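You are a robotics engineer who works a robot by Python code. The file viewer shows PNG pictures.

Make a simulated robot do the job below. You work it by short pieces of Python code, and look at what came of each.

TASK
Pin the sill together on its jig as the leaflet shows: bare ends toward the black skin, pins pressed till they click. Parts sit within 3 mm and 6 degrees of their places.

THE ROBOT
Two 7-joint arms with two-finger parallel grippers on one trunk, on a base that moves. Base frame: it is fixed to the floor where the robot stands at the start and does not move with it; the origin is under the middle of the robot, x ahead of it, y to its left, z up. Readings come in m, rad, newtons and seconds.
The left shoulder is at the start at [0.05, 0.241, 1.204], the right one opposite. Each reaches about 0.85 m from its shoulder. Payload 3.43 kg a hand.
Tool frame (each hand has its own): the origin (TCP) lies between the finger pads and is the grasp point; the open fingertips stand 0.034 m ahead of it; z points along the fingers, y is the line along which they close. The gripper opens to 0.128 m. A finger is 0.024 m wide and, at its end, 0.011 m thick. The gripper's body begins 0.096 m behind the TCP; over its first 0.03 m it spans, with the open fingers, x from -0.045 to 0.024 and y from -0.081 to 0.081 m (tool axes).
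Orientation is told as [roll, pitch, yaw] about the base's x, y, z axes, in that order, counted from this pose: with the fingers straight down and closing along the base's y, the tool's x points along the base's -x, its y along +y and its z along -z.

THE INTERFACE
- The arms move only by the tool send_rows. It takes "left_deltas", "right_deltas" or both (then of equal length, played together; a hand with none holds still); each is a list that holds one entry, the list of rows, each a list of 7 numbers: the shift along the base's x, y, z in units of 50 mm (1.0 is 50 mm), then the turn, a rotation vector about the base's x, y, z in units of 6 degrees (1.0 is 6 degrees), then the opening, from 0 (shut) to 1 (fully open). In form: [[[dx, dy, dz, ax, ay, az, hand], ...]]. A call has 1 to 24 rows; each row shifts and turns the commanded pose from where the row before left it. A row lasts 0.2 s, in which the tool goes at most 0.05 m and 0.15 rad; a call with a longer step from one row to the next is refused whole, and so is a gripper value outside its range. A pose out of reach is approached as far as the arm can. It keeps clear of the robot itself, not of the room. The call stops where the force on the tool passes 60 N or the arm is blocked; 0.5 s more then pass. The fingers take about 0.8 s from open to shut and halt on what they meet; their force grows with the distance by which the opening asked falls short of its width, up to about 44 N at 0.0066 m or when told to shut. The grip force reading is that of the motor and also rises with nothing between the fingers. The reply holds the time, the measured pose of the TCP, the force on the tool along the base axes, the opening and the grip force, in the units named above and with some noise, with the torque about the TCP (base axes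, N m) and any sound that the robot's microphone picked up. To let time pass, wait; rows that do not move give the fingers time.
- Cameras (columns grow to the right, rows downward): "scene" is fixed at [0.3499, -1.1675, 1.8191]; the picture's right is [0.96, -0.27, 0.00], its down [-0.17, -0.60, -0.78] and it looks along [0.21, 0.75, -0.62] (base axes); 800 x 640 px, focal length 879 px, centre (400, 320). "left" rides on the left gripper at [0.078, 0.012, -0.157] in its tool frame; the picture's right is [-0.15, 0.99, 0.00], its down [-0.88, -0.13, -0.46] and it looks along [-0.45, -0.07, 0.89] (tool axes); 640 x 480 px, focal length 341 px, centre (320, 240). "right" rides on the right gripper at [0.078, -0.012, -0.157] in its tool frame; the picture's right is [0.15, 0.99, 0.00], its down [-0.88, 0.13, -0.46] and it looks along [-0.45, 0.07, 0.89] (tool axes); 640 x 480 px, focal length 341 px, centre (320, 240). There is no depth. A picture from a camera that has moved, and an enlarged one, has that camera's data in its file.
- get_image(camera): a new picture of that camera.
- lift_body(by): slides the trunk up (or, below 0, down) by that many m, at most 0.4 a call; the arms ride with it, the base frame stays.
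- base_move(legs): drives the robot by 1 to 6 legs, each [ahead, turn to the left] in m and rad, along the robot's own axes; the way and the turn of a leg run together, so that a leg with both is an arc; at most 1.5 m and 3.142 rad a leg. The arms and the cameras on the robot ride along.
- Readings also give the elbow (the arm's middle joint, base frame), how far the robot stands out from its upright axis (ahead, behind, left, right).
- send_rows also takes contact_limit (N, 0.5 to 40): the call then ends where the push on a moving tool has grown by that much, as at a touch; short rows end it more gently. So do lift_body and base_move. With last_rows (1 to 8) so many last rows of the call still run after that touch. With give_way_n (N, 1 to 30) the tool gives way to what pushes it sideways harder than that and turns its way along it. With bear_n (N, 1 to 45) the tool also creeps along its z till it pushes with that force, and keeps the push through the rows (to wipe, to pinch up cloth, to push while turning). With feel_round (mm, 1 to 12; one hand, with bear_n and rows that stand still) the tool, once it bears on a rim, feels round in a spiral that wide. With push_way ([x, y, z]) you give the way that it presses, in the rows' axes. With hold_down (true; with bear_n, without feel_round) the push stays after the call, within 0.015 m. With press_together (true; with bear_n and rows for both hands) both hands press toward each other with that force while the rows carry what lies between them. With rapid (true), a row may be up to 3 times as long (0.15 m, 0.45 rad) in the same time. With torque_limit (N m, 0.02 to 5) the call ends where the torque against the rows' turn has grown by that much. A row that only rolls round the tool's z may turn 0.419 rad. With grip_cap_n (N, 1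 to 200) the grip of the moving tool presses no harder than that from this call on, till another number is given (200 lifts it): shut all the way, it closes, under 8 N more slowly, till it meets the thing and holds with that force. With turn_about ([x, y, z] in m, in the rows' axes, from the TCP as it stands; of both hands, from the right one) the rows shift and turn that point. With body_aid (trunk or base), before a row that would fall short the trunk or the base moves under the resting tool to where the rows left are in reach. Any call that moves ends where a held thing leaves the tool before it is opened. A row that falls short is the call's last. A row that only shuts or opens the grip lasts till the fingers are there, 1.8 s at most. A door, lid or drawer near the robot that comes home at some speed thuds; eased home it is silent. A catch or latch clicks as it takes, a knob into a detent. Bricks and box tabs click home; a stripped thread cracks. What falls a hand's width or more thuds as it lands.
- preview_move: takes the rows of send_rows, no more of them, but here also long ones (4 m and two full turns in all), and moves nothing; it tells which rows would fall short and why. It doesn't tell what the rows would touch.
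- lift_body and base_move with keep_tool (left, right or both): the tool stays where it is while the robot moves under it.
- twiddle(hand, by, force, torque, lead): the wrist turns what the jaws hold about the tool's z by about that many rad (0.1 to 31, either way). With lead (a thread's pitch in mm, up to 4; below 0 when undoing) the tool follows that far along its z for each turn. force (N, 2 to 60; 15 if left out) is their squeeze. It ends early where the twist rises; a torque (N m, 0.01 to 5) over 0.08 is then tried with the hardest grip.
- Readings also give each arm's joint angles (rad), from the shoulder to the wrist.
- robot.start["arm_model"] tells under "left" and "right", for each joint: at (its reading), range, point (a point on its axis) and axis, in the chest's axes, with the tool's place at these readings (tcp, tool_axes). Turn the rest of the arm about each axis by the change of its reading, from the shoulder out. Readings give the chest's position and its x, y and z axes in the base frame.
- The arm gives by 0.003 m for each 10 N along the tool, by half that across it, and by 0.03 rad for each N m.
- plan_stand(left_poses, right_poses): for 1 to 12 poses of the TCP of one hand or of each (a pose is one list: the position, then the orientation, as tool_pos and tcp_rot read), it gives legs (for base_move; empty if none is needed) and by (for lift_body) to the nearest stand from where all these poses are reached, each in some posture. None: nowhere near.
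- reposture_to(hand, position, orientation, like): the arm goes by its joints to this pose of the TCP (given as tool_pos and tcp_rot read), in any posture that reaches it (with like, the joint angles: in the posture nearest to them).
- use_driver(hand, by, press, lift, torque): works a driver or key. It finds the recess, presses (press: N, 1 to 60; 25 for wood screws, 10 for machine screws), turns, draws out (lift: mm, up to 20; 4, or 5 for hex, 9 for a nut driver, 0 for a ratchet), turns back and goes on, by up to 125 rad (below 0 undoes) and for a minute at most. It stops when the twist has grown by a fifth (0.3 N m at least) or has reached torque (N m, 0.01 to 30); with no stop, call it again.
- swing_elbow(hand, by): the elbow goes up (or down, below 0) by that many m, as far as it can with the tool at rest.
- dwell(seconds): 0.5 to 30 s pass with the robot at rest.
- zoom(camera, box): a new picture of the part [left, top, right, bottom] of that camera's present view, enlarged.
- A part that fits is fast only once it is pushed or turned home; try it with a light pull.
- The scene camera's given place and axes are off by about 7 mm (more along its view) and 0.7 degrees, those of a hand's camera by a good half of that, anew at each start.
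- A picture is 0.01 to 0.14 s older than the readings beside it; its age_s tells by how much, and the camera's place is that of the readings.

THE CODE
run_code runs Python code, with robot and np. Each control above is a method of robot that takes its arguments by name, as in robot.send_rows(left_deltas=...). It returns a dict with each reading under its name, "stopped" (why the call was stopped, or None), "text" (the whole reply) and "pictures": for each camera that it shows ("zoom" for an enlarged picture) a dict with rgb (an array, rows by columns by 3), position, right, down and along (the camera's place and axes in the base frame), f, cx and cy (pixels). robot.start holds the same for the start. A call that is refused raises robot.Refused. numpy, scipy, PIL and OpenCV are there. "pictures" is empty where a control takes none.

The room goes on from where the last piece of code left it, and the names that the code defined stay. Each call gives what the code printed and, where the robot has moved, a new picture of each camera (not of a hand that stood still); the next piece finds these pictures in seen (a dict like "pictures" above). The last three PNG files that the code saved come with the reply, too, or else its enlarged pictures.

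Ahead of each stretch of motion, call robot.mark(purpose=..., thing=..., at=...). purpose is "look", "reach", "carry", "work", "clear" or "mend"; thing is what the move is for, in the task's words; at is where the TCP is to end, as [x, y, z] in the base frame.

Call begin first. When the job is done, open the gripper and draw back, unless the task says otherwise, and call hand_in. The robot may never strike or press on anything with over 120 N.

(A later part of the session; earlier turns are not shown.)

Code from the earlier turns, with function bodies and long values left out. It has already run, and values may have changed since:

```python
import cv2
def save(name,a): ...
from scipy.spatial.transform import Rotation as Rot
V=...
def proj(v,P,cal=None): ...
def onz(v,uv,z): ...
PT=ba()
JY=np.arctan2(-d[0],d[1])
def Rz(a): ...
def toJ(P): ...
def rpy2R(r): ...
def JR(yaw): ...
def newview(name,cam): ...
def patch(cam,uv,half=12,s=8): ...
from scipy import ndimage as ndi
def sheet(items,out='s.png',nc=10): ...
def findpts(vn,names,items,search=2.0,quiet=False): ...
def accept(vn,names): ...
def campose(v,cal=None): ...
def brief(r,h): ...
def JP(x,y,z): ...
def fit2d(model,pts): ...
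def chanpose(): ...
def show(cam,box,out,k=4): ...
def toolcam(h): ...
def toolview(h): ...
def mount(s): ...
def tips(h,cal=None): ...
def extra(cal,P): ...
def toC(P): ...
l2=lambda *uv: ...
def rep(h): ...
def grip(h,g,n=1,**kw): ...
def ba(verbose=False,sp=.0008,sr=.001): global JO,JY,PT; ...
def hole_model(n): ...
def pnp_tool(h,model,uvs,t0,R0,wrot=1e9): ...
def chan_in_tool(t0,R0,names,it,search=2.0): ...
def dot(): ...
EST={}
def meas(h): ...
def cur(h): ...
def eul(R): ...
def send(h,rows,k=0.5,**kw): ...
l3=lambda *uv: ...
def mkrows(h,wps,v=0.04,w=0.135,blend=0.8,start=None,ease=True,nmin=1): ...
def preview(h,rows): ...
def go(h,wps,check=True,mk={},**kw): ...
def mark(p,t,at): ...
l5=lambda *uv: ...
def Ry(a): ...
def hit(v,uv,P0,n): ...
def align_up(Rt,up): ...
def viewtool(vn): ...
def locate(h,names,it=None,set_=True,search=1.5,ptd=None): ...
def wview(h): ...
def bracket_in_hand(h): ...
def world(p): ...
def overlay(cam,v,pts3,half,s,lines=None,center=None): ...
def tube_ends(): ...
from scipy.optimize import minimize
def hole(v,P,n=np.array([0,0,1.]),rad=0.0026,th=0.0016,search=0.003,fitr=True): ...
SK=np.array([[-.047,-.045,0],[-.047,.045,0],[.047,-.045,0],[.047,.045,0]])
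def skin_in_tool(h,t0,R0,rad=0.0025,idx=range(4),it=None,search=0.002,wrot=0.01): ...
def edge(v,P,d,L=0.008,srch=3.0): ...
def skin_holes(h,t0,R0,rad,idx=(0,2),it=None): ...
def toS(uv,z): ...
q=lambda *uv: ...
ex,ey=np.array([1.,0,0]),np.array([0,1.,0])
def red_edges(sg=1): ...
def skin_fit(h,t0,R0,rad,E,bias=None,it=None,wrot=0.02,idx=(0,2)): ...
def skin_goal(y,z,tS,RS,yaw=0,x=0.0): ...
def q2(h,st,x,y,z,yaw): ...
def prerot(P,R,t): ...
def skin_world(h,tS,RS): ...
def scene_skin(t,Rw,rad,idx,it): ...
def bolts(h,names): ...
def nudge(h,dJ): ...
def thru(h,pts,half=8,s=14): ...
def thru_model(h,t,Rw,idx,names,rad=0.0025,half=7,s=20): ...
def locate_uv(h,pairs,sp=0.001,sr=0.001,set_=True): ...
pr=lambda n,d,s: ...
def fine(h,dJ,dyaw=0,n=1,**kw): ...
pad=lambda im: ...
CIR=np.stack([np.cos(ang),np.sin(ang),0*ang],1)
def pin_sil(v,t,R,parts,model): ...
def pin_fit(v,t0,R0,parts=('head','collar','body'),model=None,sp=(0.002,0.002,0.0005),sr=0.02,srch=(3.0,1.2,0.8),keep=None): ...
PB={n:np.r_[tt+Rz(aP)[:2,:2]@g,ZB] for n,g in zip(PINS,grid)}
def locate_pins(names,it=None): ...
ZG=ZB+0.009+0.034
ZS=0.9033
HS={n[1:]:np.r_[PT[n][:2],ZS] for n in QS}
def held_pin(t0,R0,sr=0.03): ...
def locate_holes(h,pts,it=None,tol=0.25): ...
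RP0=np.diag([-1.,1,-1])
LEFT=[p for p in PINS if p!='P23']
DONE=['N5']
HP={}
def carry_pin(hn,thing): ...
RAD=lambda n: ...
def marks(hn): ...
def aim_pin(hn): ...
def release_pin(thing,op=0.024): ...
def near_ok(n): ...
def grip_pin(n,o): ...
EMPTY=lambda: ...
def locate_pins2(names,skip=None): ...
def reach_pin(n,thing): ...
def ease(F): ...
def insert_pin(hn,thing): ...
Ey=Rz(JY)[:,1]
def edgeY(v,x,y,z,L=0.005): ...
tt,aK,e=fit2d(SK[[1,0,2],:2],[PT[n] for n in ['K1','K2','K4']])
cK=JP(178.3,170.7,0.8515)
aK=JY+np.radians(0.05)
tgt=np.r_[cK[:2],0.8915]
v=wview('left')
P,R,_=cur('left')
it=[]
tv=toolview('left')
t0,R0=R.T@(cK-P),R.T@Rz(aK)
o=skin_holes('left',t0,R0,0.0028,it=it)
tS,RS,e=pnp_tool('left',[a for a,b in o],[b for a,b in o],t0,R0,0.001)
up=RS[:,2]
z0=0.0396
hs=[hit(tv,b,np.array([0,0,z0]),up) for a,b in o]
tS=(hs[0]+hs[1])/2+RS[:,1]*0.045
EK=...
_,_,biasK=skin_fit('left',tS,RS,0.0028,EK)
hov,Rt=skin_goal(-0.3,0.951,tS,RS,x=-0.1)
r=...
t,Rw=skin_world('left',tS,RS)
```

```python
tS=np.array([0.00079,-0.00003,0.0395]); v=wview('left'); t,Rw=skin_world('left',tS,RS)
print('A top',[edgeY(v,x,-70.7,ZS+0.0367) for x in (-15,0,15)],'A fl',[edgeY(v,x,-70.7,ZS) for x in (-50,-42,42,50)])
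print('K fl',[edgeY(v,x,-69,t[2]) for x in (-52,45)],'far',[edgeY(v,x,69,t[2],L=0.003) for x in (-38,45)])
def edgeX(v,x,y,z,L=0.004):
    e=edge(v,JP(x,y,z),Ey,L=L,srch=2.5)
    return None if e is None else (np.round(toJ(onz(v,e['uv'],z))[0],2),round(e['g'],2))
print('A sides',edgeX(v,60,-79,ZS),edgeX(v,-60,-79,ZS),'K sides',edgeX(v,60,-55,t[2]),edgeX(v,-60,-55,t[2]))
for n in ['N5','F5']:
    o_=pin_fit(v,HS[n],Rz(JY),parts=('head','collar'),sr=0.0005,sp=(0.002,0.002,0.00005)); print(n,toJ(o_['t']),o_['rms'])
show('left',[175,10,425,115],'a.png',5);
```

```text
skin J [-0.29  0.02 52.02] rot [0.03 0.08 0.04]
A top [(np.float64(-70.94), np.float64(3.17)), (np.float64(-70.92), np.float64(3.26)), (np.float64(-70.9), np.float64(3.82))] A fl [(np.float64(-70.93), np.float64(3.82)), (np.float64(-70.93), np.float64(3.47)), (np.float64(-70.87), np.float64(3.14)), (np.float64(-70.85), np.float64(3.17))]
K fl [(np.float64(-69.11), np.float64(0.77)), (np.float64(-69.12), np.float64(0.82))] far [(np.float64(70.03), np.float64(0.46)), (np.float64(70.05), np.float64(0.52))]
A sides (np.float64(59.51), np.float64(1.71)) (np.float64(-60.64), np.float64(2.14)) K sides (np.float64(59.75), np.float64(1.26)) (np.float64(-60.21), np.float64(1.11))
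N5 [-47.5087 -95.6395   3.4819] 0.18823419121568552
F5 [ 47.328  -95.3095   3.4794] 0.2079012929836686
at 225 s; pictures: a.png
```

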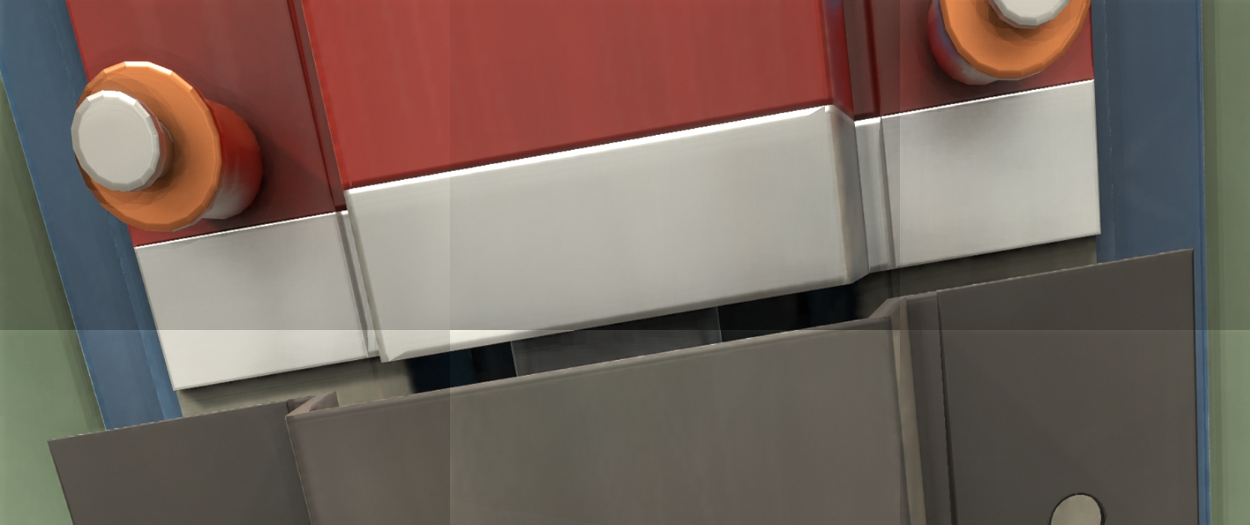

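```python
g,Rt=skin_goal(-0.55,0.9063,tS,RS,x=-0.2); g2,_=skin_goal(-0.55,0.946,tS,RS,x=-0.2)
r=send('left',mkrows('left',[(g2,Rt,None),(g,Rt,None)],v=0.005,ease=False),contact_limit=5)
t,Rw=skin_world('left',tS,RS); v=wview('left')
print('A top',[edgeY(v,x,-70.9,ZS+0.0367) for x in (-15,15)])
for n in ['N5','F5']:
    o_=pin_fit(v,HS[n],Rz(JY),parts=('head','collar'),sr=0.0005,sp=(0.002,0.002,0.00005)) if 20<proj(v,HS[n]+[0,0,.03])[1] else None
    if o_: print(n,toJ(o_['t']),o_['rms'])
it=[]; sk=scene_skin(t,Rw,0.0028,[0,1,2],it)
save('a.png',np.clip(thru_model('left',t,Rw,[0,2],['QN4','QF4'],rad=0.0028)*1.5,0,255))
```

```text
t 227.8 stop: None | left J [-0.   0.5 45. ] rot [-0.16  0.16 89.85] meas-cmd [ 0.2  0.6 -1.9] F [0.1, 0.0, -4.0] T [0.01, 0.03, -0.05] op 0.0594 gf 32.9
skin J [ 0.07 -0.39  5.53] rot [-0.2  -0.21  0.05]
A top [(np.float64(-71.07), np.float64(4.25)), (np.float64(-71.05), np.float64(4.42))]
F5 [ 47.3494 -95.6187   3.4798] 0.289515798513282
scene hole 0 [0.11 0.04] -> J shift [ 0.1  -0.18  0.  ] 0.15
scene hole 1 [0.11 0.01] -> J shift [ 0.15 -0.11  0.  ] 0.14
scene hole 2 [ 0.2  -0.05] -> J shift [ 0.34 -0.05  0.  ] 0.19
at 228 s; pictures: scene, left, a.png
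```

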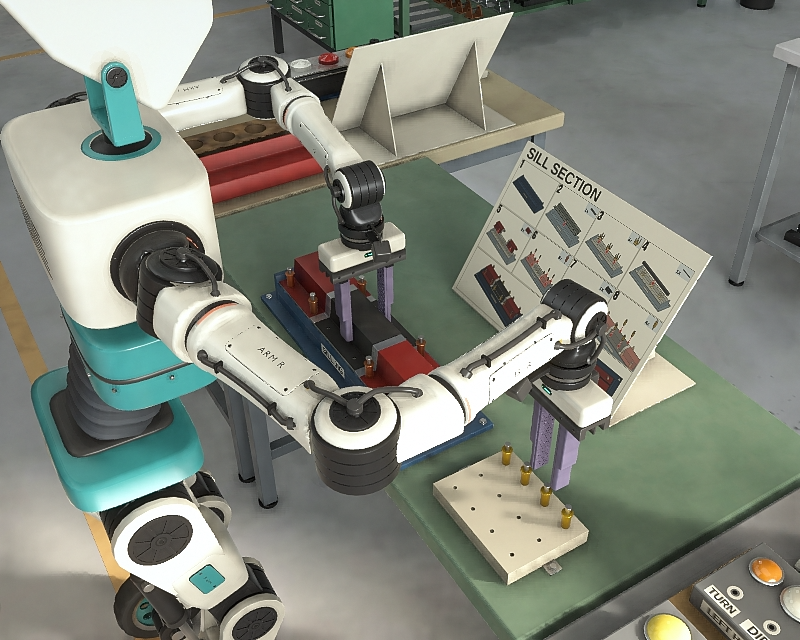

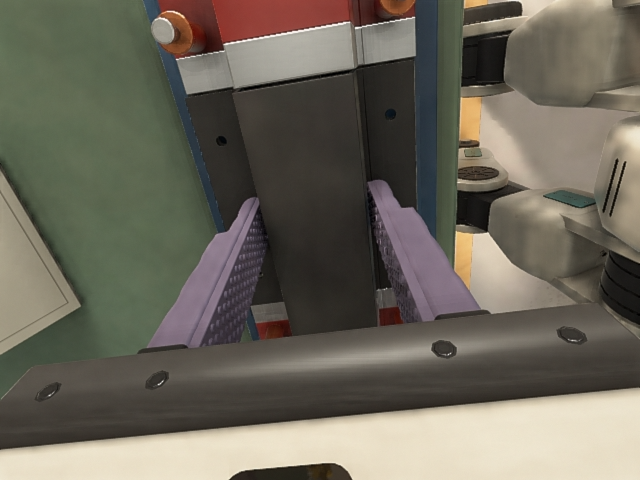

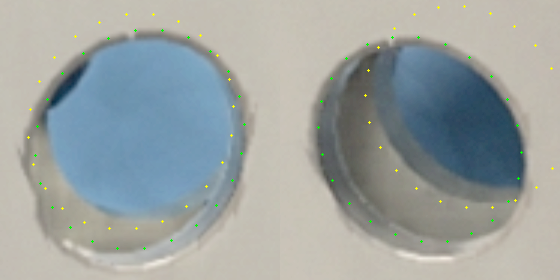

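```python
r=send('left',[[*map(float,Rz(JY)@np.array([-0.55,-0.45,-0.6])/50),0,0,0,0.0],[0,0,-0.055,0,0,0,0.0]],contact_limit=6)
t,Rw=skin_world('left',tS,RS)
it=[]; sk=scene_skin(JP(-0.25,-0.35,0.9033),Rz(JY),0.0028,[0,1,2],it)
save('a.png',np.vstack([np.clip(thru('left',[t+Rw@SK[0],t+Rw@SK[2]])*1.5,0,255),cv2.resize(np.hstack([i[1] for i in it]),(448,149))]))
```

```text
t 229.1 stop: stopped in row 2 (left hand): the force on the tool changed by as much as was asked; the commanded pose now lies on the row's line, as far along as the tool got | left J [-1.   0.2 44.7] rot [ 0.14 -0.03 89.77] meas-cmd [-0.4  0.2  3. ] F [1.0, 0.0, -3.2] T [0.09, -0.02, 0.0] op 0.0594 gf 33.0
   >> stopped in row 2 (left hand): the force on the tool changed by as much as was asked; the commanded pose now lies on the row's line, as far along as the tool got
skin J [-1.04 -0.61  5.16] rot [-0.09 -0.01 -0.01]
scene hole 0 [-0.49 -0.3 ] -> J shift [-0.31  1.05  0.  ] 0.25
scene hole 1 [-0.48 -0.31] -> J shift [-0.29  1.16  0.  ] 0.29
scene hole 2 [-0.32 -0.63] -> J shift [0.41 1.66 0.  ] 0.28
at 229 s; pictures: scene, a.png
```

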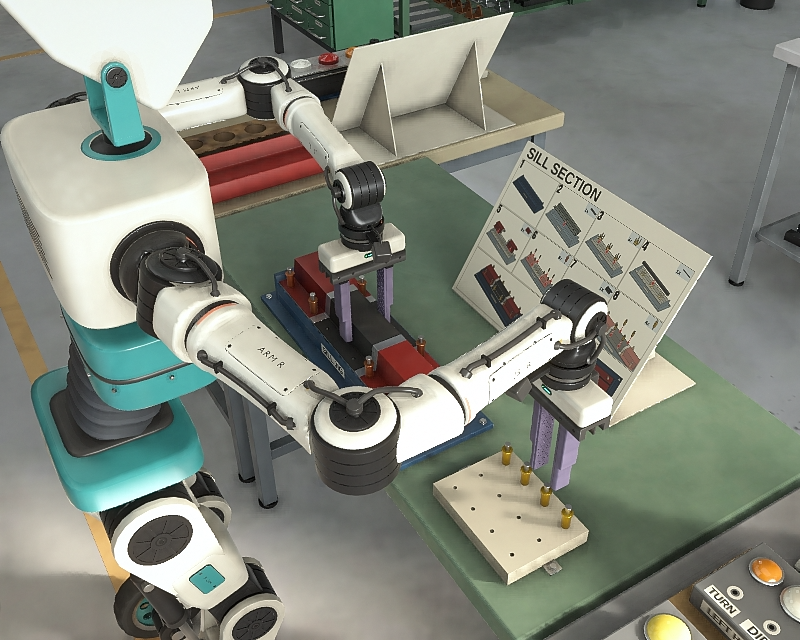

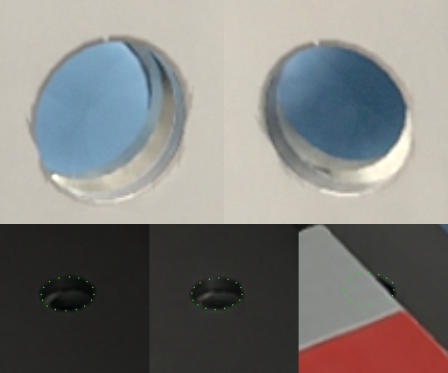

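```python
r=fine('left',[0.5,-0.3,-2.0])
t,Rw=skin_world('left',tS,RS)
it=[]; sk=scene_skin(JP(-0.25,-0.35,0.9033),Rz(JY),0.0028,[0,1],it)
save('a.png',np.vstack([np.clip(thru('left',[t+Rw@SK[0],t+Rw@SK[2]])*1.5,0,255),cv2.resize(np.hstack([i[1] for i in it]),(448,224))]))
```

```text
t 229.5 stop: None | left J [-0.3  0.1 43.3] rot [ 0.24  0.01 89.71] meas-cmd [0.3 0.6 1.2] F [-0.4, 0.6, 0.5] T [-0.12, -0.23, 0.02] op 0.0594 gf 33.1
skin J [-0.45 -0.64  3.77] rot [-0.12  0.06 -0.05]
scene hole 0 [-0.16 -0.28] -> J shift [0.11 0.73 0.  ] 0.24
scene hole 1 [-0.15 -0.33] -> J shift [0.19 0.91 0.  ] 0.35
at 230 s; pictures: scene, a.png
```

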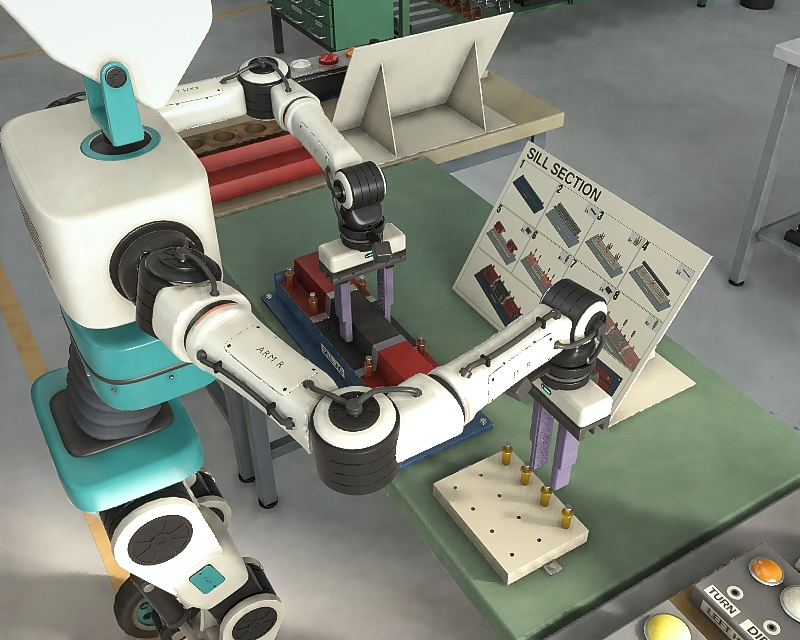

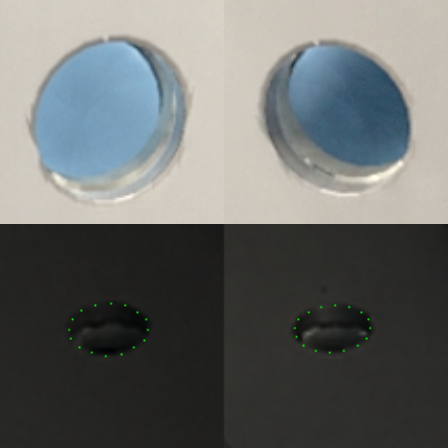

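```python
P,R,_=cur('left')
mark('clear','black skin',JP(60,400,1.05))
r=send('left',[[0,0,0,0,0,0,0.076/0.128]])
im1=np.clip(thru('left',[t+Rw@SK[0],t+Rw@SK[2]])*1.5,0,255); save('b.png',im1)
r=go('left',[(P+[0,0,0.075],None,None,0.03),(JP(60,400,1.05),JR(90),0.128)])
BLACK=True
for k in ('N3','N4','F3','F4'): HS[k]=np.r_[PT['Q'+k][:2],ZS]+Rz(JY)@[0,0.0003,0]
EST.pop('right',None); locate_pins2(['P31','P32','P33','P34'])
tgt=np.r_[PB['P33'][:2],ZG]; mark('reach','brass pin',tgt)
r=go('right',[(tgt+[0,0,0.04],JR(0),0.032,0.02),(tgt,None,None,0.018)],check=False)
P,R,_=cur('right'); o=pin_fit(toolview('right'),R.T@(PB['P33']-P),R.T@Rz(JY),sr=0.002,sp=(0.002,0.002,0.00005),srch=(4.0,2.0,1.0,0.8)); print('pin before grip',np.round(o['t']*1000,2),round(o['rms'],2))
assert o['rms']<0.3 and np.abs(o['t'][:2]).max()<0.003
def near_ok(n): return [p for p in LEFT if p!=n and abs(int(p[2])-int(n[2]))>1]
def locate_block(n):
    v=wview('right'); pairs=[]; used=[]
    for p in EMPTY():
        if p[1]=='3' or (p[1]=='2' and False): continue
        b=hole(v,PB[p],rad=0.0026,th=0.01,search=0.002,fitr=False)
        if b is not None and b['cost']<0.15: pairs.append((PB[p],b['uv'],0.3)); used.append(p)
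    print(used)
    if len(pairs)>=3: locate_uv('right',pairs)
def grip_pin(n,o):
    r=send('right',[[0,0,0,0,0,0,0.0]]); assert 0.0125<r['right_opening']<0.0165
    LEFT.remove(n); locate_block(n)
    P,R,_=cur('right'); t=R.T@(PB[n]-P); print('pin by hand pose',np.round(t*1000,2)); t[1]=0.0; HP['o']=held_pin(t,RP0)
def marks(hn):
    return {n:(HS[n],0.0028) for n in HS if n not in DONE}
RAD=lambda n:0.0028
def locate_mix(hn,it):
    v=wview('right'); pairs=[]; nm=[]
    for n,(p,rad) in marks(hn).items():
        if n[0]=='F' and hn[0]=='N': continue
        b=hole(v,p,rad=rad,search=0.002,fitr=False)
        if b is None: continue
        it.append((n+' %.2f'%b['cost'],np.clip(b['img']*1.8,0,255).astype(np.uint8)))
        if b['cost']<0.25 and np.linalg.norm(b['uv']-b['pred'])<4: pairs.append((p,b['uv'],0.3)); nm.append(n)
    for n in DONE:
        u=proj(v,HS[n]+[0,0,0.03])
        if not(25<u[0]<615 and 25<u[1]<290) or (235<u[0]<420 and u[1]>175) or (n[0]=='F' and hn[0]=='N'): continue
        o=pin_fit(v,HS[n],Rz(JY),parts=('head','collar'),sr=0.0005,sp=(0.002,0.002,0.00005))
        if o['rms']<0.25 and np.linalg.norm(o['x'][:2])<0.003: pairs.append((HS[n]+[0,0,0.03],proj(v,o['t']+[0,0,0.03]),0.9)); nm.append('pin'+n)
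    print(nm); locate_uv('right',pairs)
def aim_pin(hn):
    o=held_pin(HP['o']['t'],RP0); HP['o']=o; it=[]; locate_mix(hn,it)
    P,R,_=cur('right'); b=hole(wview('right'),HS[hn],rad=RAD(hn),search=0.002,fitr=False); Hh_=onz(wview('right'),b['uv'],ZS); tipT=o['t']-0.017*o['R'][:,2]
    print('hole',np.round(toJ(Hh_),2),round(b['cost'],2),'nominal',np.round(toJ(HS[hn]),2),'tip',np.round(toJ(P+R@tipT),2))
    HP['aim']=(Hh_+HS[hn])/2; HP['tip']=tipT; HP['ok']=b['cost']<0.3 and np.linalg.norm(Hh_-HS[hn])<0.0012 and o['rms']<0.3
    a=np.clip((show('right',[295,170,350,245],'a.png',5)/255.)**0.7*255,0,255); s=np.zeros((384,128*2,3),np.uint8)
    for i,(t_,im) in enumerate(it[:6]):
        im=im.copy(); cv2.putText(im,t_,(2,12),0,0.42,(255,255,0),1); s[128*(i//2):128*(i//2+1),128*(i%2):128*(i%2+1)]=im
    save('a.png',np.hstack([np.pad(a,((0,9),(0,0),(0,0))),s]))
grip_pin('P33',o); carry_pin('N4','brass pin into the black skin'); aim_pin('N4')
```

```text
t 230.7 stop: None | left J [-0.2  0.2 43.6] rot [ 0.21  0.01 89.73] meas-cmd [0.3 0.1 0.7] F [0.3, -0.1, -0.3] T [-0.02, -0.01, 0.0] op 0.0753 gf 0.1
   >> left_mean force: [-0.08, 0.03, -0.81]
   >> right_mean force: [-0.21, -0.05, -0.02]
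15 rows; every row is in reach
t 234.2 stop: None | left J [ 60.4 399.9 149.4] rot [-0.24  0.29 90.24] meas-cmd [ 0.9 -0.2 -1.6] F [0.2, 0.5, -0.3] T [0.03, 0.0, 0.01] op 0.1267 gf 0.0
['P31']
t 235.4 stop: None | right J [  44.3 -417.8   17.6] rot [0.23 0.06 0.2 ] meas-cmd [ 1.  -0.7  0.3] F [-0.4, 0.0, -0.7] T [0.05, 0.0, 0.01] op 0.0314 gf 0.0
pin before grip [ 0.89  0.29 43.13] 0.19
t 236.2 stop: None | right J [  44.6 -418.    17.7] rot [0.23 0.05 0.2 ] meas-cmd [ 0.5 -0.3  0.2] F [-0.2, 0.1, 0.5] T [0.01, -0.01, -0.01] op 0.0141 gf 44.4
   >> left_mean force: [0.1, 0.04, -0.08]
   >> right_mean force: [0.29, 0.07, 0.07]
['P13', 'P21', 'P23']
locate J [  44.96 -417.52   19.32] [0.22 0.05 0.17] shift [0.36 0.44 1.61] [ 1.  -1.7 -0.8  0.5 -0.3  1.6  0.2  0.5  1.6 -0.1  0.1 -0.6]
pin by hand pose [ 1.07 -0.1  44.83]
pin in tool [ 0.42  0.33 44.83] tilt(top toward x,y) [ 0.33 -0.31] rms 0.24 {'head': 0.12, 'collar': -0.26, 'body': 0.08}
t 240.2 stop: None | right J [-47.  -45.2  76.6] rot [-0.11  0.02  0.04] meas-cmd [-0.3  0.4 -1.3] F [0.2, -0.5, 0.3] T [0.03, 0.01, 0.02] op 0.0141 gf 44.2
pin in tool [ 0.58  0.07 44.82] tilt(top toward x,y) [-0.07  0.  ] rms 0.19 {'head': 0.12, 'collar': -0.23, 'body': 0.01}
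['N3', 'pinN2']
locate J [-47.91 -44.77  75.87] [-0.11  0.03  0.04] shift [-0.87  0.43 -0.78] [ 0.6 -0.1 -1.3 -0.3 -1.   0.2 -0.8 -0.1  0.1  0. ]
hole [-45.45 -45.15   3.49] 0.28 nominal [-47.31 -45.07   3.49] tip [-48.54 -44.82  14.05]
at 240 s; pictures: scene, right, left, b.png, a.png
```

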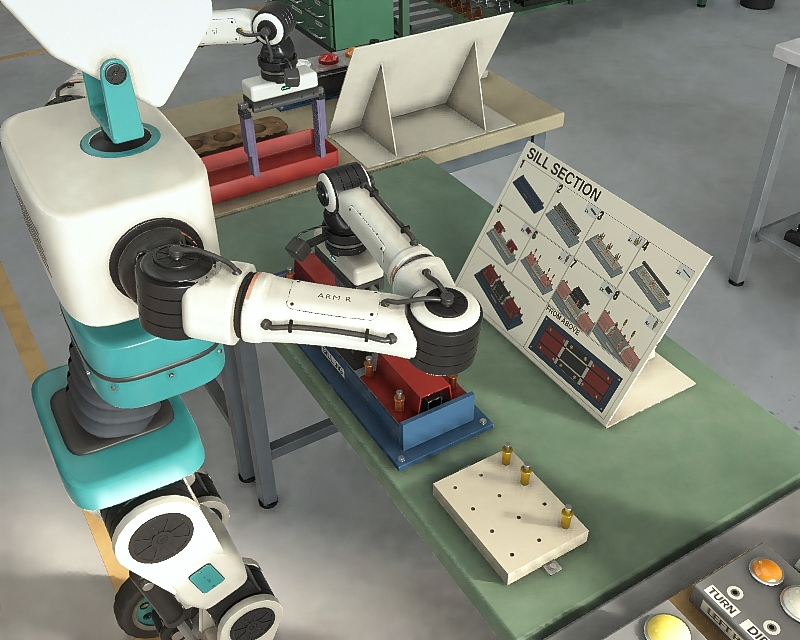

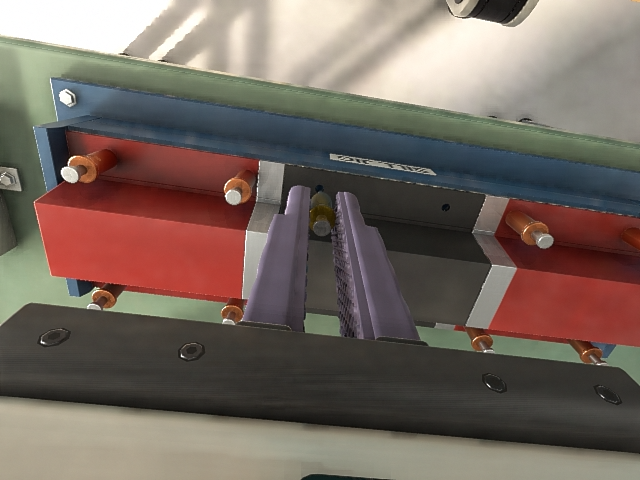

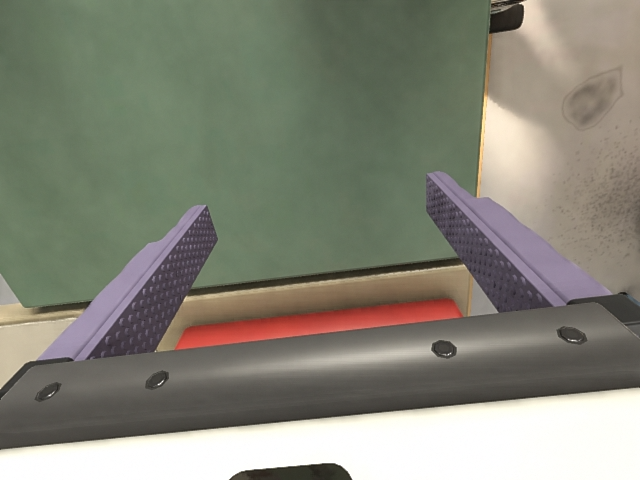

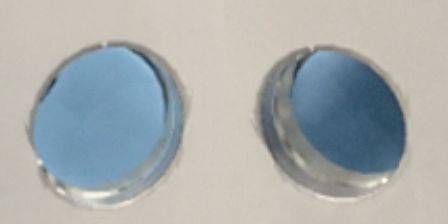

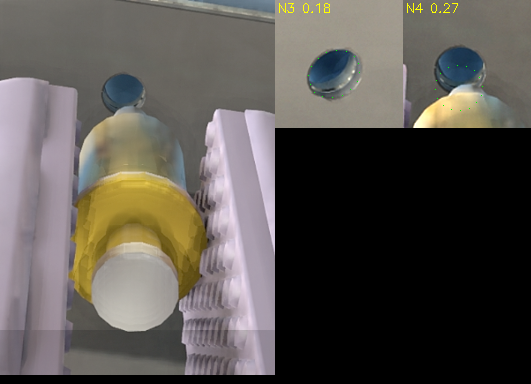

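```python
def rim(v,P,rad=0.00285,span=80,fitr=False):
    p,_=campose(v); d=(p-P)[:2]; a0=np.arctan2(d[1],d[0]); A=a0+np.radians(np.linspace(-span,span,33)); D=np.stack([np.cos(A),np.sin(A),0*A],1)
    img,org,s=patch(v['cam'],proj(v,P),10,12); f=ndi.gaussian_filter(np.log(img.astype(float)+15),(1.2,1.2,0)); f=np.dstack([f[...,0],f[...,2]-f[...,0]])
    def samp(c,r):
        G=(proj(v,c+D*r)-org)*s-0.5; return np.stack([ndi.map_coordinates(f[...,k],[G[:,1],G[:,0]],order=1) for k in range(2)],1)
    def sc(x):
        c=P+[x[0],x[1],0]; r=x[2] if len(x)>2 else rad; e=samp(c,r-0.00025)-samp(c,r+0.00025); return -(np.clip(-e[:,0]+e[:,1],-0.2,0.6)).mean()-0.05*(-e[:,0]+e[:,1]).mean()
    g=np.arange(-0.002,0.00201,0.0002); b=min((sc([x,y]),x,y) for x in g for y in g); x0=np.array([b[1],b[2],rad][:3 if fitr else 2])*1000
    o=minimize(lambda x:sc(x/1000),x0,method='Nelder-Mead',options=dict(xatol=0.01,fatol=1e-5,initial_simplex=np.vstack([x0,x0+0.15*np.eye(len(x0))]))); x=o.x/1000; c=P+[x[0],x[1],0]; r=x[2] if fitr else rad
    im=np.clip((img/255.)**0.6*255,0,255).astype(np.uint8)
    for q in (proj(v,c+CIR[::2]*r)-org)*s-0.5: cv2.circle(im,(int(round(q[0])),int(round(q[1]))),1,(0,255,0),-1)
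    return dict(P=c,uv=proj(v,c),r=r,score=-o.fun,img=im)
def locate_mix(hn,it):
    v=wview('right'); pairs=[]; nm=[]
    for n in HS:
        if n in DONE or (n[0]=='F' and hn[0]=='N'): continue
        u=proj(v,HS[n])
        if not(12<u[0]<628 and 12<u[1]<300): continue
        b=rim(v,HS[n]); it.append((n+' %.2f'%b['score'],b['img']))
        if b['score']>0.25: pairs.append((HS[n],b['uv'],0.3)); nm.append(n)
    for n in DONE:
        u=proj(v,HS[n]+[0,0,0.03])
        if not(25<u[0]<615 and 25<u[1]<290) or (250<u[0]<400 and u[1]>175) or (n[0]=='F' and hn[0]=='N'): continue
        o=pin_fit(v,HS[n],Rz(JY),parts=('head','collar'),sr=0.0005,sp=(0.002,0.002,0.00005))
        if o['rms']<0.35 and np.linalg.norm(o['x'][:2])<0.003: pairs.append((HS[n]+[0,0,0.03],proj(v,o['t']+[0,0,0.03]),1.0)); nm.append('pin'+n)
    print(nm); locate_uv('right',pairs)
def aim_pin(hn):
    o=held_pin(HP['o']['t'],RP0); HP['o']=o; it=[]; locate_mix(hn,it)
    P,R,_=cur('right'); b=rim(wview('right'),HS[hn]); Hh_=b['P']; tipT=o['t']-0.017*o['R'][:,2]
    print('hole',np.round(toJ(Hh_),2),round(b['score'],2),'nominal',np.round(toJ(HS[hn]),2),'tip',np.round(toJ(P+R@tipT),2))
    HP['aim']=(Hh_+HS[hn])/2; HP['tip']=tipT; HP['ok']=b['score']>0.25 and np.linalg.norm(Hh_-HS[hn])<0.0012 and o['rms']<0.3
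    it.append(('pin',cv2.resize(o['img'],(240,240),interpolation=cv2.INTER_AREA))); sheet(it,'a.png')
HP['o']['t']=np.array([0.0011,0.0,0.0434]); aim_pin('N4')
```

```text
pin in tool [ 1.03 -0.03 43.39] tilt(top toward x,y) [ 0.26 -0.02] rms 0.14 {'head': 0.09, 'collar': -0.3, 'body': 0.01}
['N3', 'N4', 'pinN5', 'pinN6', 'pinN2']
locate J [-47.62 -44.43  75.35] [-0.12  0.02  0.06] shift [ 0.29  0.35 -0.52] [ 0.2 -0.6  0.3  0.6 -0.1  0.4 -0.2  0.1 -1.  -0.3  0.2  0.4 -0.5 -0.2 -0.   0.3]
hole [-47.42 -45.14   3.49] 0.67 nominal [-47.31 -45.07   3.49] tip [-48.6  -44.58  14.95]
at 240 s; pictures: a.png
```

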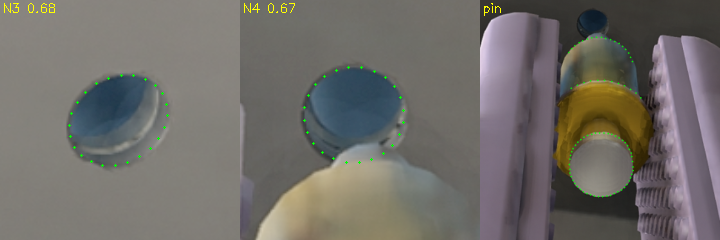

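```python
def insert_pin(hn,thing):
    assert HP['ok']; aim=HP['aim']; tipT=HP['tip']; Rt=JR(0)
    g1=aim+[0,0,0.005]-Rt@tipT; g2=aim+[0,0,-0.009]-Rt@tipT
    mark('work',thing,g2-[0,0,0.008])
    r=send('right',mkrows('right',[(g1,Rt,None),(g2,None,None)],v=0.005,ease=False),contact_limit=8)
    hgt=(meas('right')[0]+Rt@HP['o']['t'])[2]-ZS; print('base above flange',round(hgt*1000,1))
    assert hgt<0.0135,'tip did not go in'
    r=fine('right',[0,0,(-hgt*1000-8) if r['stopped'] else -16.5],n=5,contact_limit=30)
    P,R,_=cur('right'); hgt=(P+R@HP['o']['t'])[2]-ZS; print('base above flange',round(hgt*1000,1),'heard',r.get('heard'))
    assert r.get('heard') and hgt<0.0022,'no click'
    DONE.append(hn); ease(r['right_ft_force'][2])
def grip_pin(n,o):
    r=send('right',[[0,0,0,0,0,0,0.0]]); assert 0.0125<r['right_opening']<0.0165
    LEFT.remove(n)
    P,R,_=cur('right'); t=R.T@(PB[n]-P); print('pin by hand pose',np.round(t*1000,2)); t[0]=o['t'][0]; t[1]=0.0; HP['o']=held_pin(t,RP0)
def carry_pin(hn,thing):
    P,R,_=cur('right'); tP=HP['o']['t']; hov=HS[hn]+[0,0,0.031]-JR(0)@tP
    mark('carry',thing,HS[hn]-JR(0)@tP)
    r=go('right',[(P+[0,0,0.025],None,None,0.015),(np.r_[P[:2],1.022],None,None,0.035),(np.r_[hov[:2],1.024],JR(0),None),(hov,None,None,0.02)],check=False)
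    assert not r['stopped']
insert_pin('N4','brass pin into the black skin')
release_pin('brass pin'); o=reach_pin('P31','brass pin'); grip_pin('P31',o); carry_pin('F3','brass pin into the black skin'); aim_pin('F3')
```

```text
t 241.7 stop: None | right J [-46.3 -45.7  56.5] rot [-0.1   0.05 -0.39] meas-cmd [ 0.1 -1.2  3.3] F [0.1, -0.5, 2.9] T [-0.01, 0.03, -0.01] op 0.0141 gf 44.1
base above flange 11.3
t 243.0 stop: None | right J [-46.1 -45.7  47.2] rot [ 0.   -0.3  -0.37] meas-cmd [ 0.3 -0.1  7.2] F [-1.0, -1.1, 22.6] T [-0.03, 0.06, 0.0] op 0.0141 gf 43.8
   >> heard: snap
base above flange 0.3 heard snap
eased [0.8, 1.1, -1.2] None
t 244.5 stop: None | right J [-46.5 -45.8  47.6] rot [-0.05 -0.22 -0.45] meas-cmd [-0.8 -0.1  0.8] F [0.5, -0.4, 0.7] T [0.01, -0.01, -0.05] op 0.0243 gf 0.1
   >> left_mean force: [0.1, 0.22, 0.18]
   >> right_mean force: [1.22, 1.05, -0.01]
t 247.9 stop: None | right J [  43.9 -329.3   17.5] rot [-0.15  0.09  0.26] meas-cmd [-0.1  0.2  0. ] F [-0.9, -0.1, -0.6] T [0.03, -0.02, -0.01] op 0.0323 gf 0.0
pin before grip [-0.08  0.27 43.  ] 0.19
t 248.6 stop: None | right J [  43.8 -329.3   17.4] rot [-0.16  0.09  0.26] meas-cmd [-0.1  0.  -0.1] F [-0.6, 0.3, 0.2] T [0.04, -0.01, 0.0] op 0.0142 gf 44.2
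   >> left_mean force: [0.27, -0.25, -0.14]
   >> right_mean force: [-0.02, 0.09, 0.16]
pin by hand pose [-0.13  0.   42.96]
pin in tool [-0.08  0.53 42.96] tilt(top toward x,y) [ 0.73 -1.06] rms 0.15 {'head': 0.06, 'collar': -0.35, 'body': 0.1}
t 252.5 stop: None | right J [46.4 43.4 77.7] rot [ 0.21 -0.01  0.23] meas-cmd [-0.7 -2.2  0.5] F [0.1, 0.5, 0.8] T [0.02, 0.0, -0.04] op 0.0142 gf 44.0
pin in tool [ 0.02  0.24 42.96] tilt(top toward x,y) [ 0.55 -0.65] rms 0.14 {'head': 0.07, 'collar': -0.32, 'body': 0.09}
['N3', 'F3', 'F4', 'pinF5', 'pinN2', 'pinF1', 'pinF2']
locate J [45.94 43.63 76.72] [ 0.21 -0.01  0.23] shift [-0.49  0.28 -0.99] [ 0.5 -0.3  0.5  0.2  0.5  0.3 -1.  -0.2 -1.2 -0.3 -1.1 -0.  -1.  -0.3 -0.5  0.1 -1.  -0.1 -0.  -0.1]
hole [46.83 44.88  3.49] 0.67 nominal [46.85 44.96  3.49] tip [46.09 44.29 16.77]
at 253 s; pictures: scene, right, a.png
```

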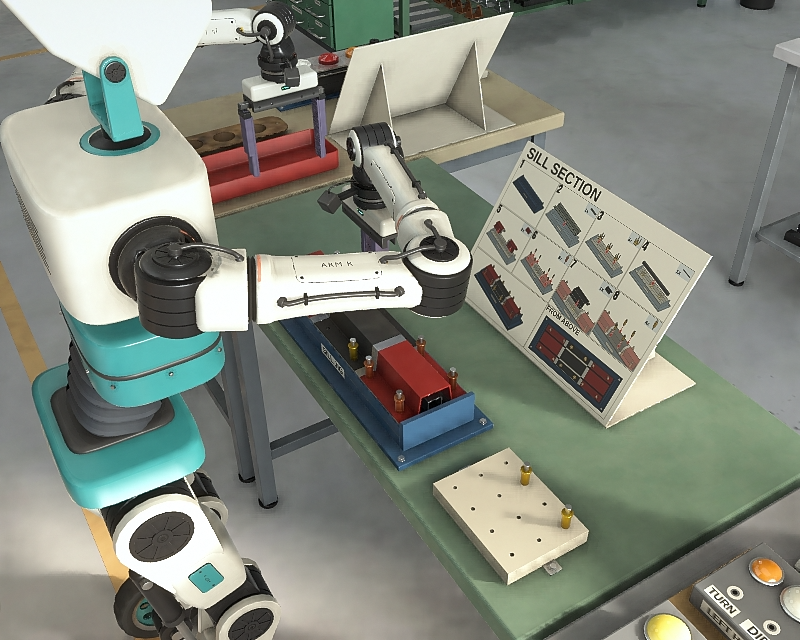

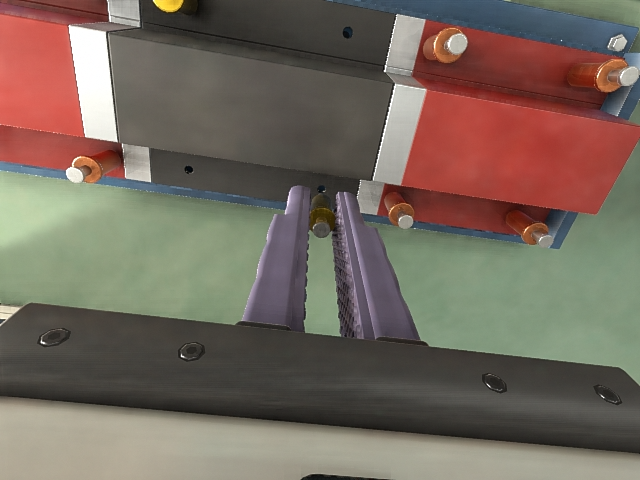

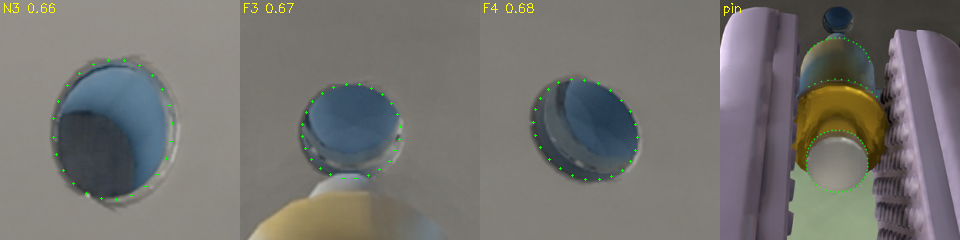

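```python
insert_pin('F3','brass pin into the black skin')
release_pin('brass pin'); o=reach_pin('P32','brass pin'); grip_pin('P32',o); carry_pin('N3','brass pin into the black skin'); aim_pin('N3')
```

```text
t 253.9 stop: None | right J [47.  44.1 56.3] rot [-0.19  0.31 -0.25] meas-cmd [ 0.7 -0.8  3.7] F [-1.2, -1.9, 4.5] T [-0.08, 0.05, 0.02] op 0.0142 gf 43.8
base above flange 11.7
t 255.2 stop: None | right J [48.1 45.1 47.3] rot [-0.1  -0.05 -0.24] meas-cmd [1.1 1.  7.5] F [-0.5, -1.7, 18.6] T [-0.1, -0.04, 0.06] op 0.0131 gf 43.8
   >> heard: snap
base above flange 0.8 heard snap
eased [0.7, -0.3, 0.9] None
t 256.5 stop: None | right J [47.8 45.  46.7] rot [-0.23  0.01 -0.3 ] meas-cmd [-0.8 -0.2 -1.2] F [-0.3, -0.5, -0.4] T [-0.01, 0.03, -0.02] op 0.0242 gf 0.0
   >> left_mean force: [0.05, -0.01, 0.22]
   >> right_mean force: [0.71, -0.46, 1.29]
t 260.4 stop: None | right J [  44.  -373.8   17. ] rot [0.05 0.15 0.39] meas-cmd [ 0.2 -0.8 -0.9] F [-0.2, 0.1, 0.2] T [-0.02, 0.02, 0.04] op 0.0324 gf 0.0
pin before grip [-0.28 -0.03 42.55] 0.24
t 261.2 stop: None | right J [  44.  -374.    16.8] rot [0.02 0.14 0.33] meas-cmd [ 0.1 -0.4 -0.4] F [0.4, -0.4, -0.2] T [0.01, -0.01, 0.02] op 0.0144 gf 43.9
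   >> left_mean force: [-0.08, -0.11, 0.1]
   >> right_mean force: [-0.01, -0.2, 0.0]
pin by hand pose [ 0.04  0.57 42.34]
pin in tool [-0.22 -0.12 42.34] tilt(top toward x,y) [0.47 0.43] rms 0.17 {'head': 0.1, 'collar': -0.29, 'body': 0.03}
t 265.3 stop: None | right J [-47.6  45.7  76.8] rot [ 0.29  0.14 -0.14] meas-cmd [-0.1  1.3 -0.1] F [0.9, 0.1, 0.0] T [0.0, 0.0, -0.01] op 0.0143 gf 44.3
pin in tool [-0.14 -0.29 42.32] tilt(top toward x,y) [0.13 0.69] rms 0.16 {'head': 0.1, 'collar': -0.25, 'body': 0.03}
['N3', 'pinN5', 'pinN1', 'pinN4']
locate J [-48.86  46.61  76.12] [ 0.29  0.14 -0.14] shift [-1.31  0.88 -0.66] [ 0.5 -0.3 -0.1  0.  -0.5 -0.1 -0.2  0.2 -1.5  0.5 -0.7 -0.   0.1 -0. ]
hole [-47.19  44.9    3.49] 0.66 nominal [-47.31  44.99   3.49] tip [-48.83  46.42  16.8 ]
at 265 s; pictures: scene, right, a.png
```

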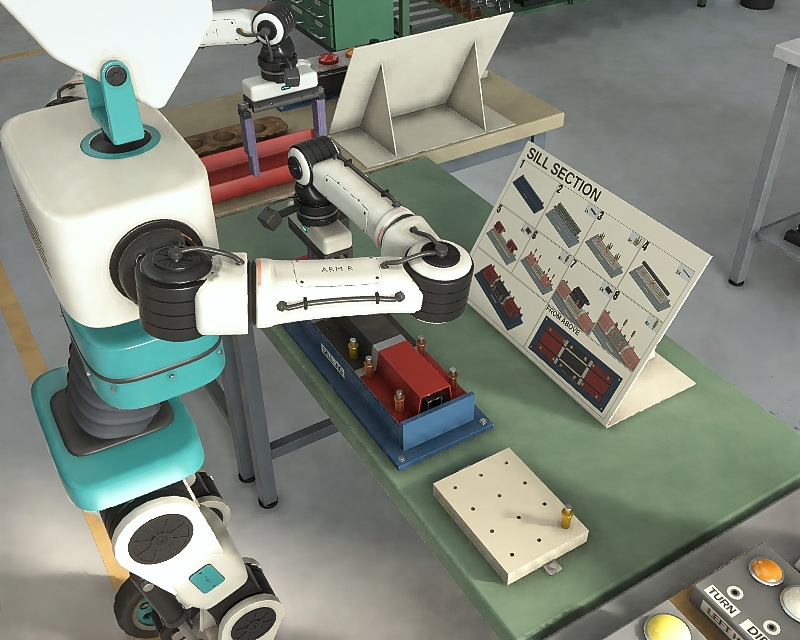

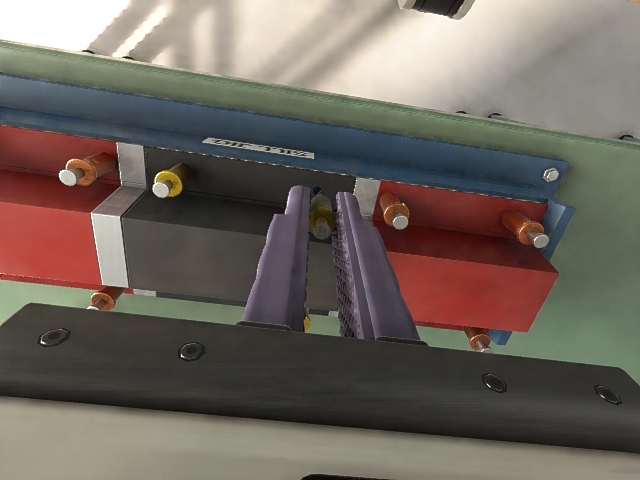

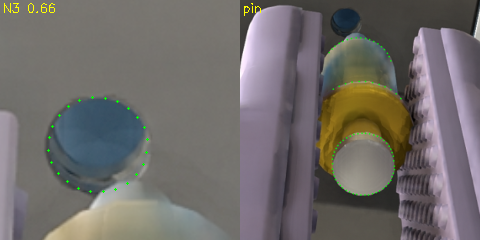

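```python
insert_pin('N3','brass pin into the black skin')
release_pin('brass pin'); o=reach_pin('P34','brass pin'); grip_pin('P34',o); carry_pin('F4','brass pin into the black skin'); aim_pin('F4')
```

```text
t 266.7 stop: None | right J [-47.1  45.4  55.2] rot [ 0.12 -0.37 -0.15] meas-cmd [ 0.8 -0.1  2.8] F [0.0, -0.9, 5.5] T [-0.05, -0.01, 0.04] op 0.0144 gf 44.0
base above flange 10.8
t 268.0 stop: None | right J [-47.2  44.3  45.7] rot [ 0.09 -0.5  -0.17] meas-cmd [-0.2 -1.1  7. ] F [-1.5, -3.4, 20.8] T [-0.09, 0.03, -0.01] op 0.0144 gf 44.5
   >> heard: snap
base above flange -0.1 heard snap
eased [0.3, -1.0, -0.5] None
t 269.4 stop: None | right J [-46.7  45.3  46. ] rot [-0.16 -0.15 -0.02] meas-cmd [-0.4  0.2 -0.7] F [0.5, 0.7, 0.5] T [-0.01, 0.0, -0.01] op 0.0243 gf 0.0
   >> left_mean force: [-0.23, -0.5, 0.4]
   >> right_mean force: [-0.09, -0.54, 0.03]
t 273.7 stop: None | right J [  43.5 -462.    18. ] rot [-0.23  0.12  0.11] meas-cmd [-0.6 -1.1  0.9] F [-0.5, -0.4, 0.3] T [-0.01, 0.0, 0.02] op 0.0313 gf 0.1
pin before grip [-0.9   1.65 43.46] 0.23
t 274.5 stop: None | right J [  43.4 -462.3   18.2] rot [-0.24  0.11  0.11] meas-cmd [-0.2 -0.6  0.4] F [-0.4, -0.2, 0.6] T [0.0, 0.0, -0.01] op 0.0144 gf 43.8
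   >> left_mean force: [0.07, -0.28, 0.26]
   >> right_mean force: [0.23, 0.14, 0.12]
pin by hand pose [-0.47  1.01 43.69]
pin in tool [-0.85  1.37 43.68] tilt(top toward x,y) [ 0.46 -2.74] rms 0.19 {'head': 0.11, 'collar': -0.3, 'body': 0.08}
t 278.7 stop: None | right J [ 46.2 -46.4  78. ] rot [-0.03 -0.04 -0.05] meas-cmd [ 0.5  0.1 -0.3] F [0.5, -0.6, 0.4] T [-0.01, 0.0, 0.01] op 0.0144 gf 44.6
pin in tool [-0.66  1.13 43.68] tilt(top toward x,y) [-1.29 -2.17] rms 0.12 {'head': -0.04, 'collar': -0.05, 'body': 0.03}
['F4', 'pinF6', 'pinF5', 'pinN2', 'pinF2', 'pinN4', 'pinF3', 'pinN3']
locate J [ 45.67 -45.48  76.53] [-0.04 -0.05 -0.02] shift [-0.55  0.93 -1.48] [ 1.5  0.5 -0.6 -0.  -0.7 -0.5 -0.6 -0.3 -0.5 -0.1 -0.3  0.4 -0.3 -0.8 -0.6 -0.8 -0.8  0.8 -1.5 -0.1 -0.2  0.4]
hole [ 46.75 -45.43   3.49] 0.66 nominal [ 46.8  -45.1    3.49] tip [ 46.   -43.75  15.87]
at 279 s; pictures: scene, right, a.png
```

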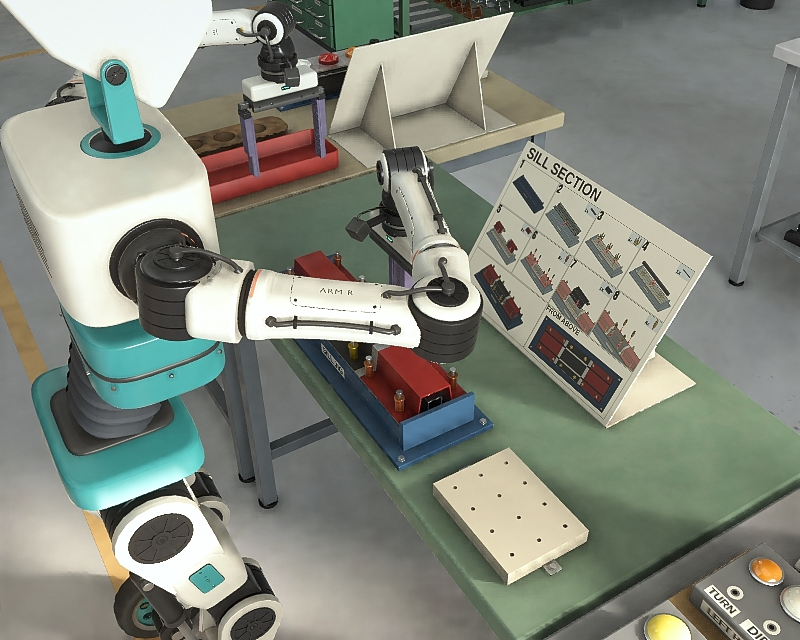

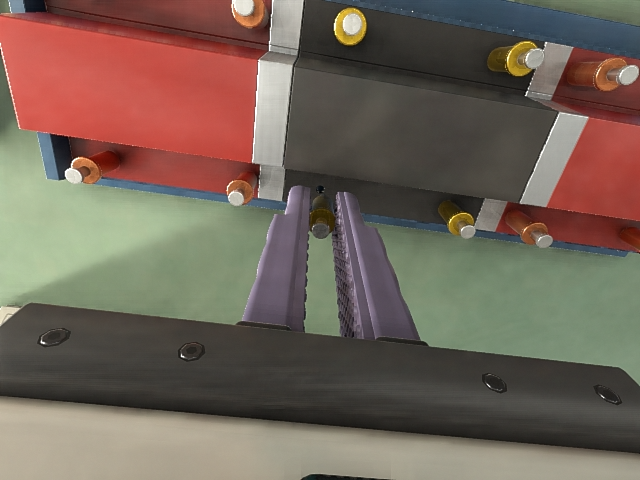

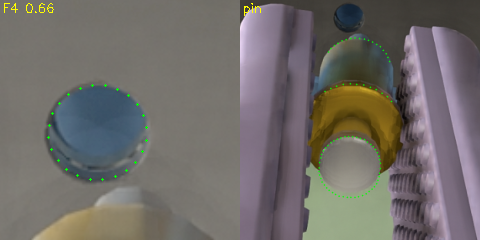

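```python
Rinit=Rot.from_rotvec([np.radians(-2.4),np.radians(-0.4),0]).as_matrix()@RP0; print(np.degrees(Rinit[:2,2]))
o=held_pin(np.array([-0.0009,0.0012,0.0435]),Rinit,sr=0.01)
tv=toolview('right'); img,org,s=patch('right',proj(tv,o['t']-0.005*o['R'][:,2]),14,20); img=np.clip((img/255.)**0.6*255,0,255).astype(np.uint8)
tipT=o['t']-0.017*o['R'][:,2]
for q in (proj(tv,tipT+CIR[::3]*0.0012)-org)*s-0.5: cv2.circle(img,(int(round(q[0])),int(round(q[1]))),1,(0,255,0),-1)
save('a.png',np.hstack([img,cv2.resize(o['img'],(560,560))]))
P,R,_=cur('right'); print(toJ(P+R@tipT))
```

```text
[ 0.3999 -2.3993]
pin in tool [-0.73  1.11 43.5 ] tilt(top toward x,y) [ 0.44 -2.37] rms 0.19 {'head': 0.1, 'collar': -0.3, 'body': 0.06}
[ 46.5924 -43.7102  16.042 ]
at 279 s; pictures: a.png
```

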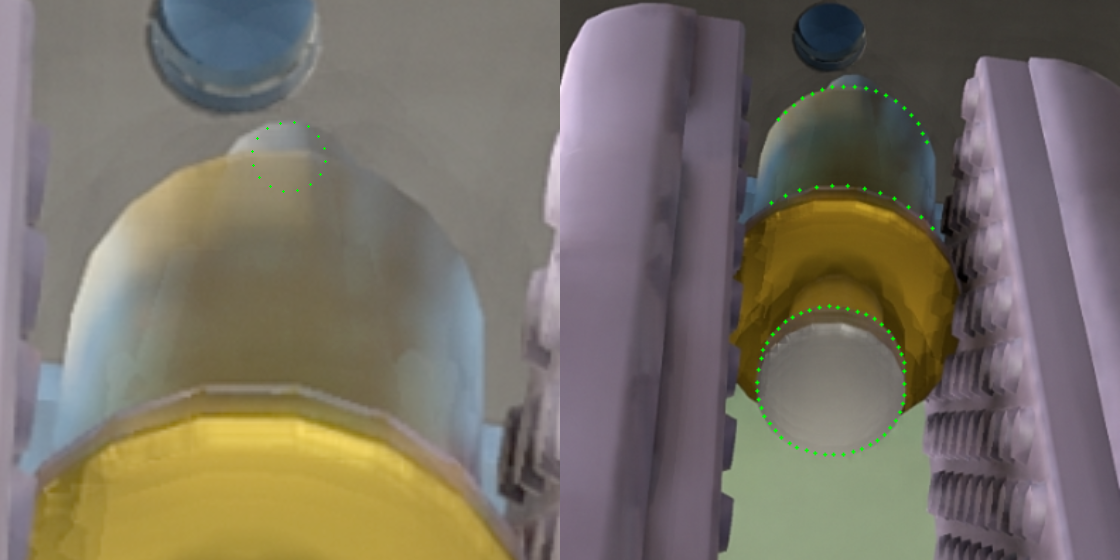

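```python
HP['o']=o; hn='F4'; aim=HP['aim']; Rt=align_up(JR(0),o['R'][:,2]); print(eul(Rt),Rt@o['R'][:,2])
g1=aim+[0,0,0.004]-Rt@tipT; g2=aim+[0,0,-0.009]-Rt@tipT
mark('work','brass pin into the black skin',g2-[0,0,0.008])
r=send('right',mkrows('right',[(g1,Rt,None),(g2,None,None)],v=0.004,ease=False),contact_limit=8)
Pm,Rm=meas('right'); hgt=(Pm+Rm@o['t'])[2]-ZS; print('base above flange',round(hgt*1000,1))
assert hgt<0.0135,'tip did not go in'
r=fine('right',[0,0,(-hgt*1000-8) if r['stopped'] else -16.5],n=5,contact_limit=30)
P,R,_=cur('right'); hgt=(P+R@o['t'])[2]-ZS; print('base above flange',round(hgt*1000,1),'heard',r.get('heard'))
assert r.get('heard') and hgt<0.0022,'no click'
DONE.append(hn); ease(r['right_ft_force'][2]); dot()
```

```text
[-2.37  0.44 -0.01] [ 0. -0.  1.]
t 280.4 stop: None | right J [ 46.4 -44.9  56.7] rot [-2.18  0.53 -0.09] meas-cmd [ 0.1 -0.6  3.3] F [-0.3, 0.2, 3.1] T [-0.01, 0.03, 0.0] op 0.0144 gf 44.1
base above flange 11.3
t 281.8 stop: None | right J [ 47.  -45.3  46.8] rot [-2.25  0.33 -0.04] meas-cmd [ 0.6 -0.4  6.6] F [-1.4, -2.2, 17.8] T [-0.12, 0.05, 0.02] op 0.0144 gf 44.0
   >> heard: snap
base above flange -0.2 heard snap
eased [0.4, 0.1, 2.1] None
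at 282 s; pictures: scene, right, s.png
```

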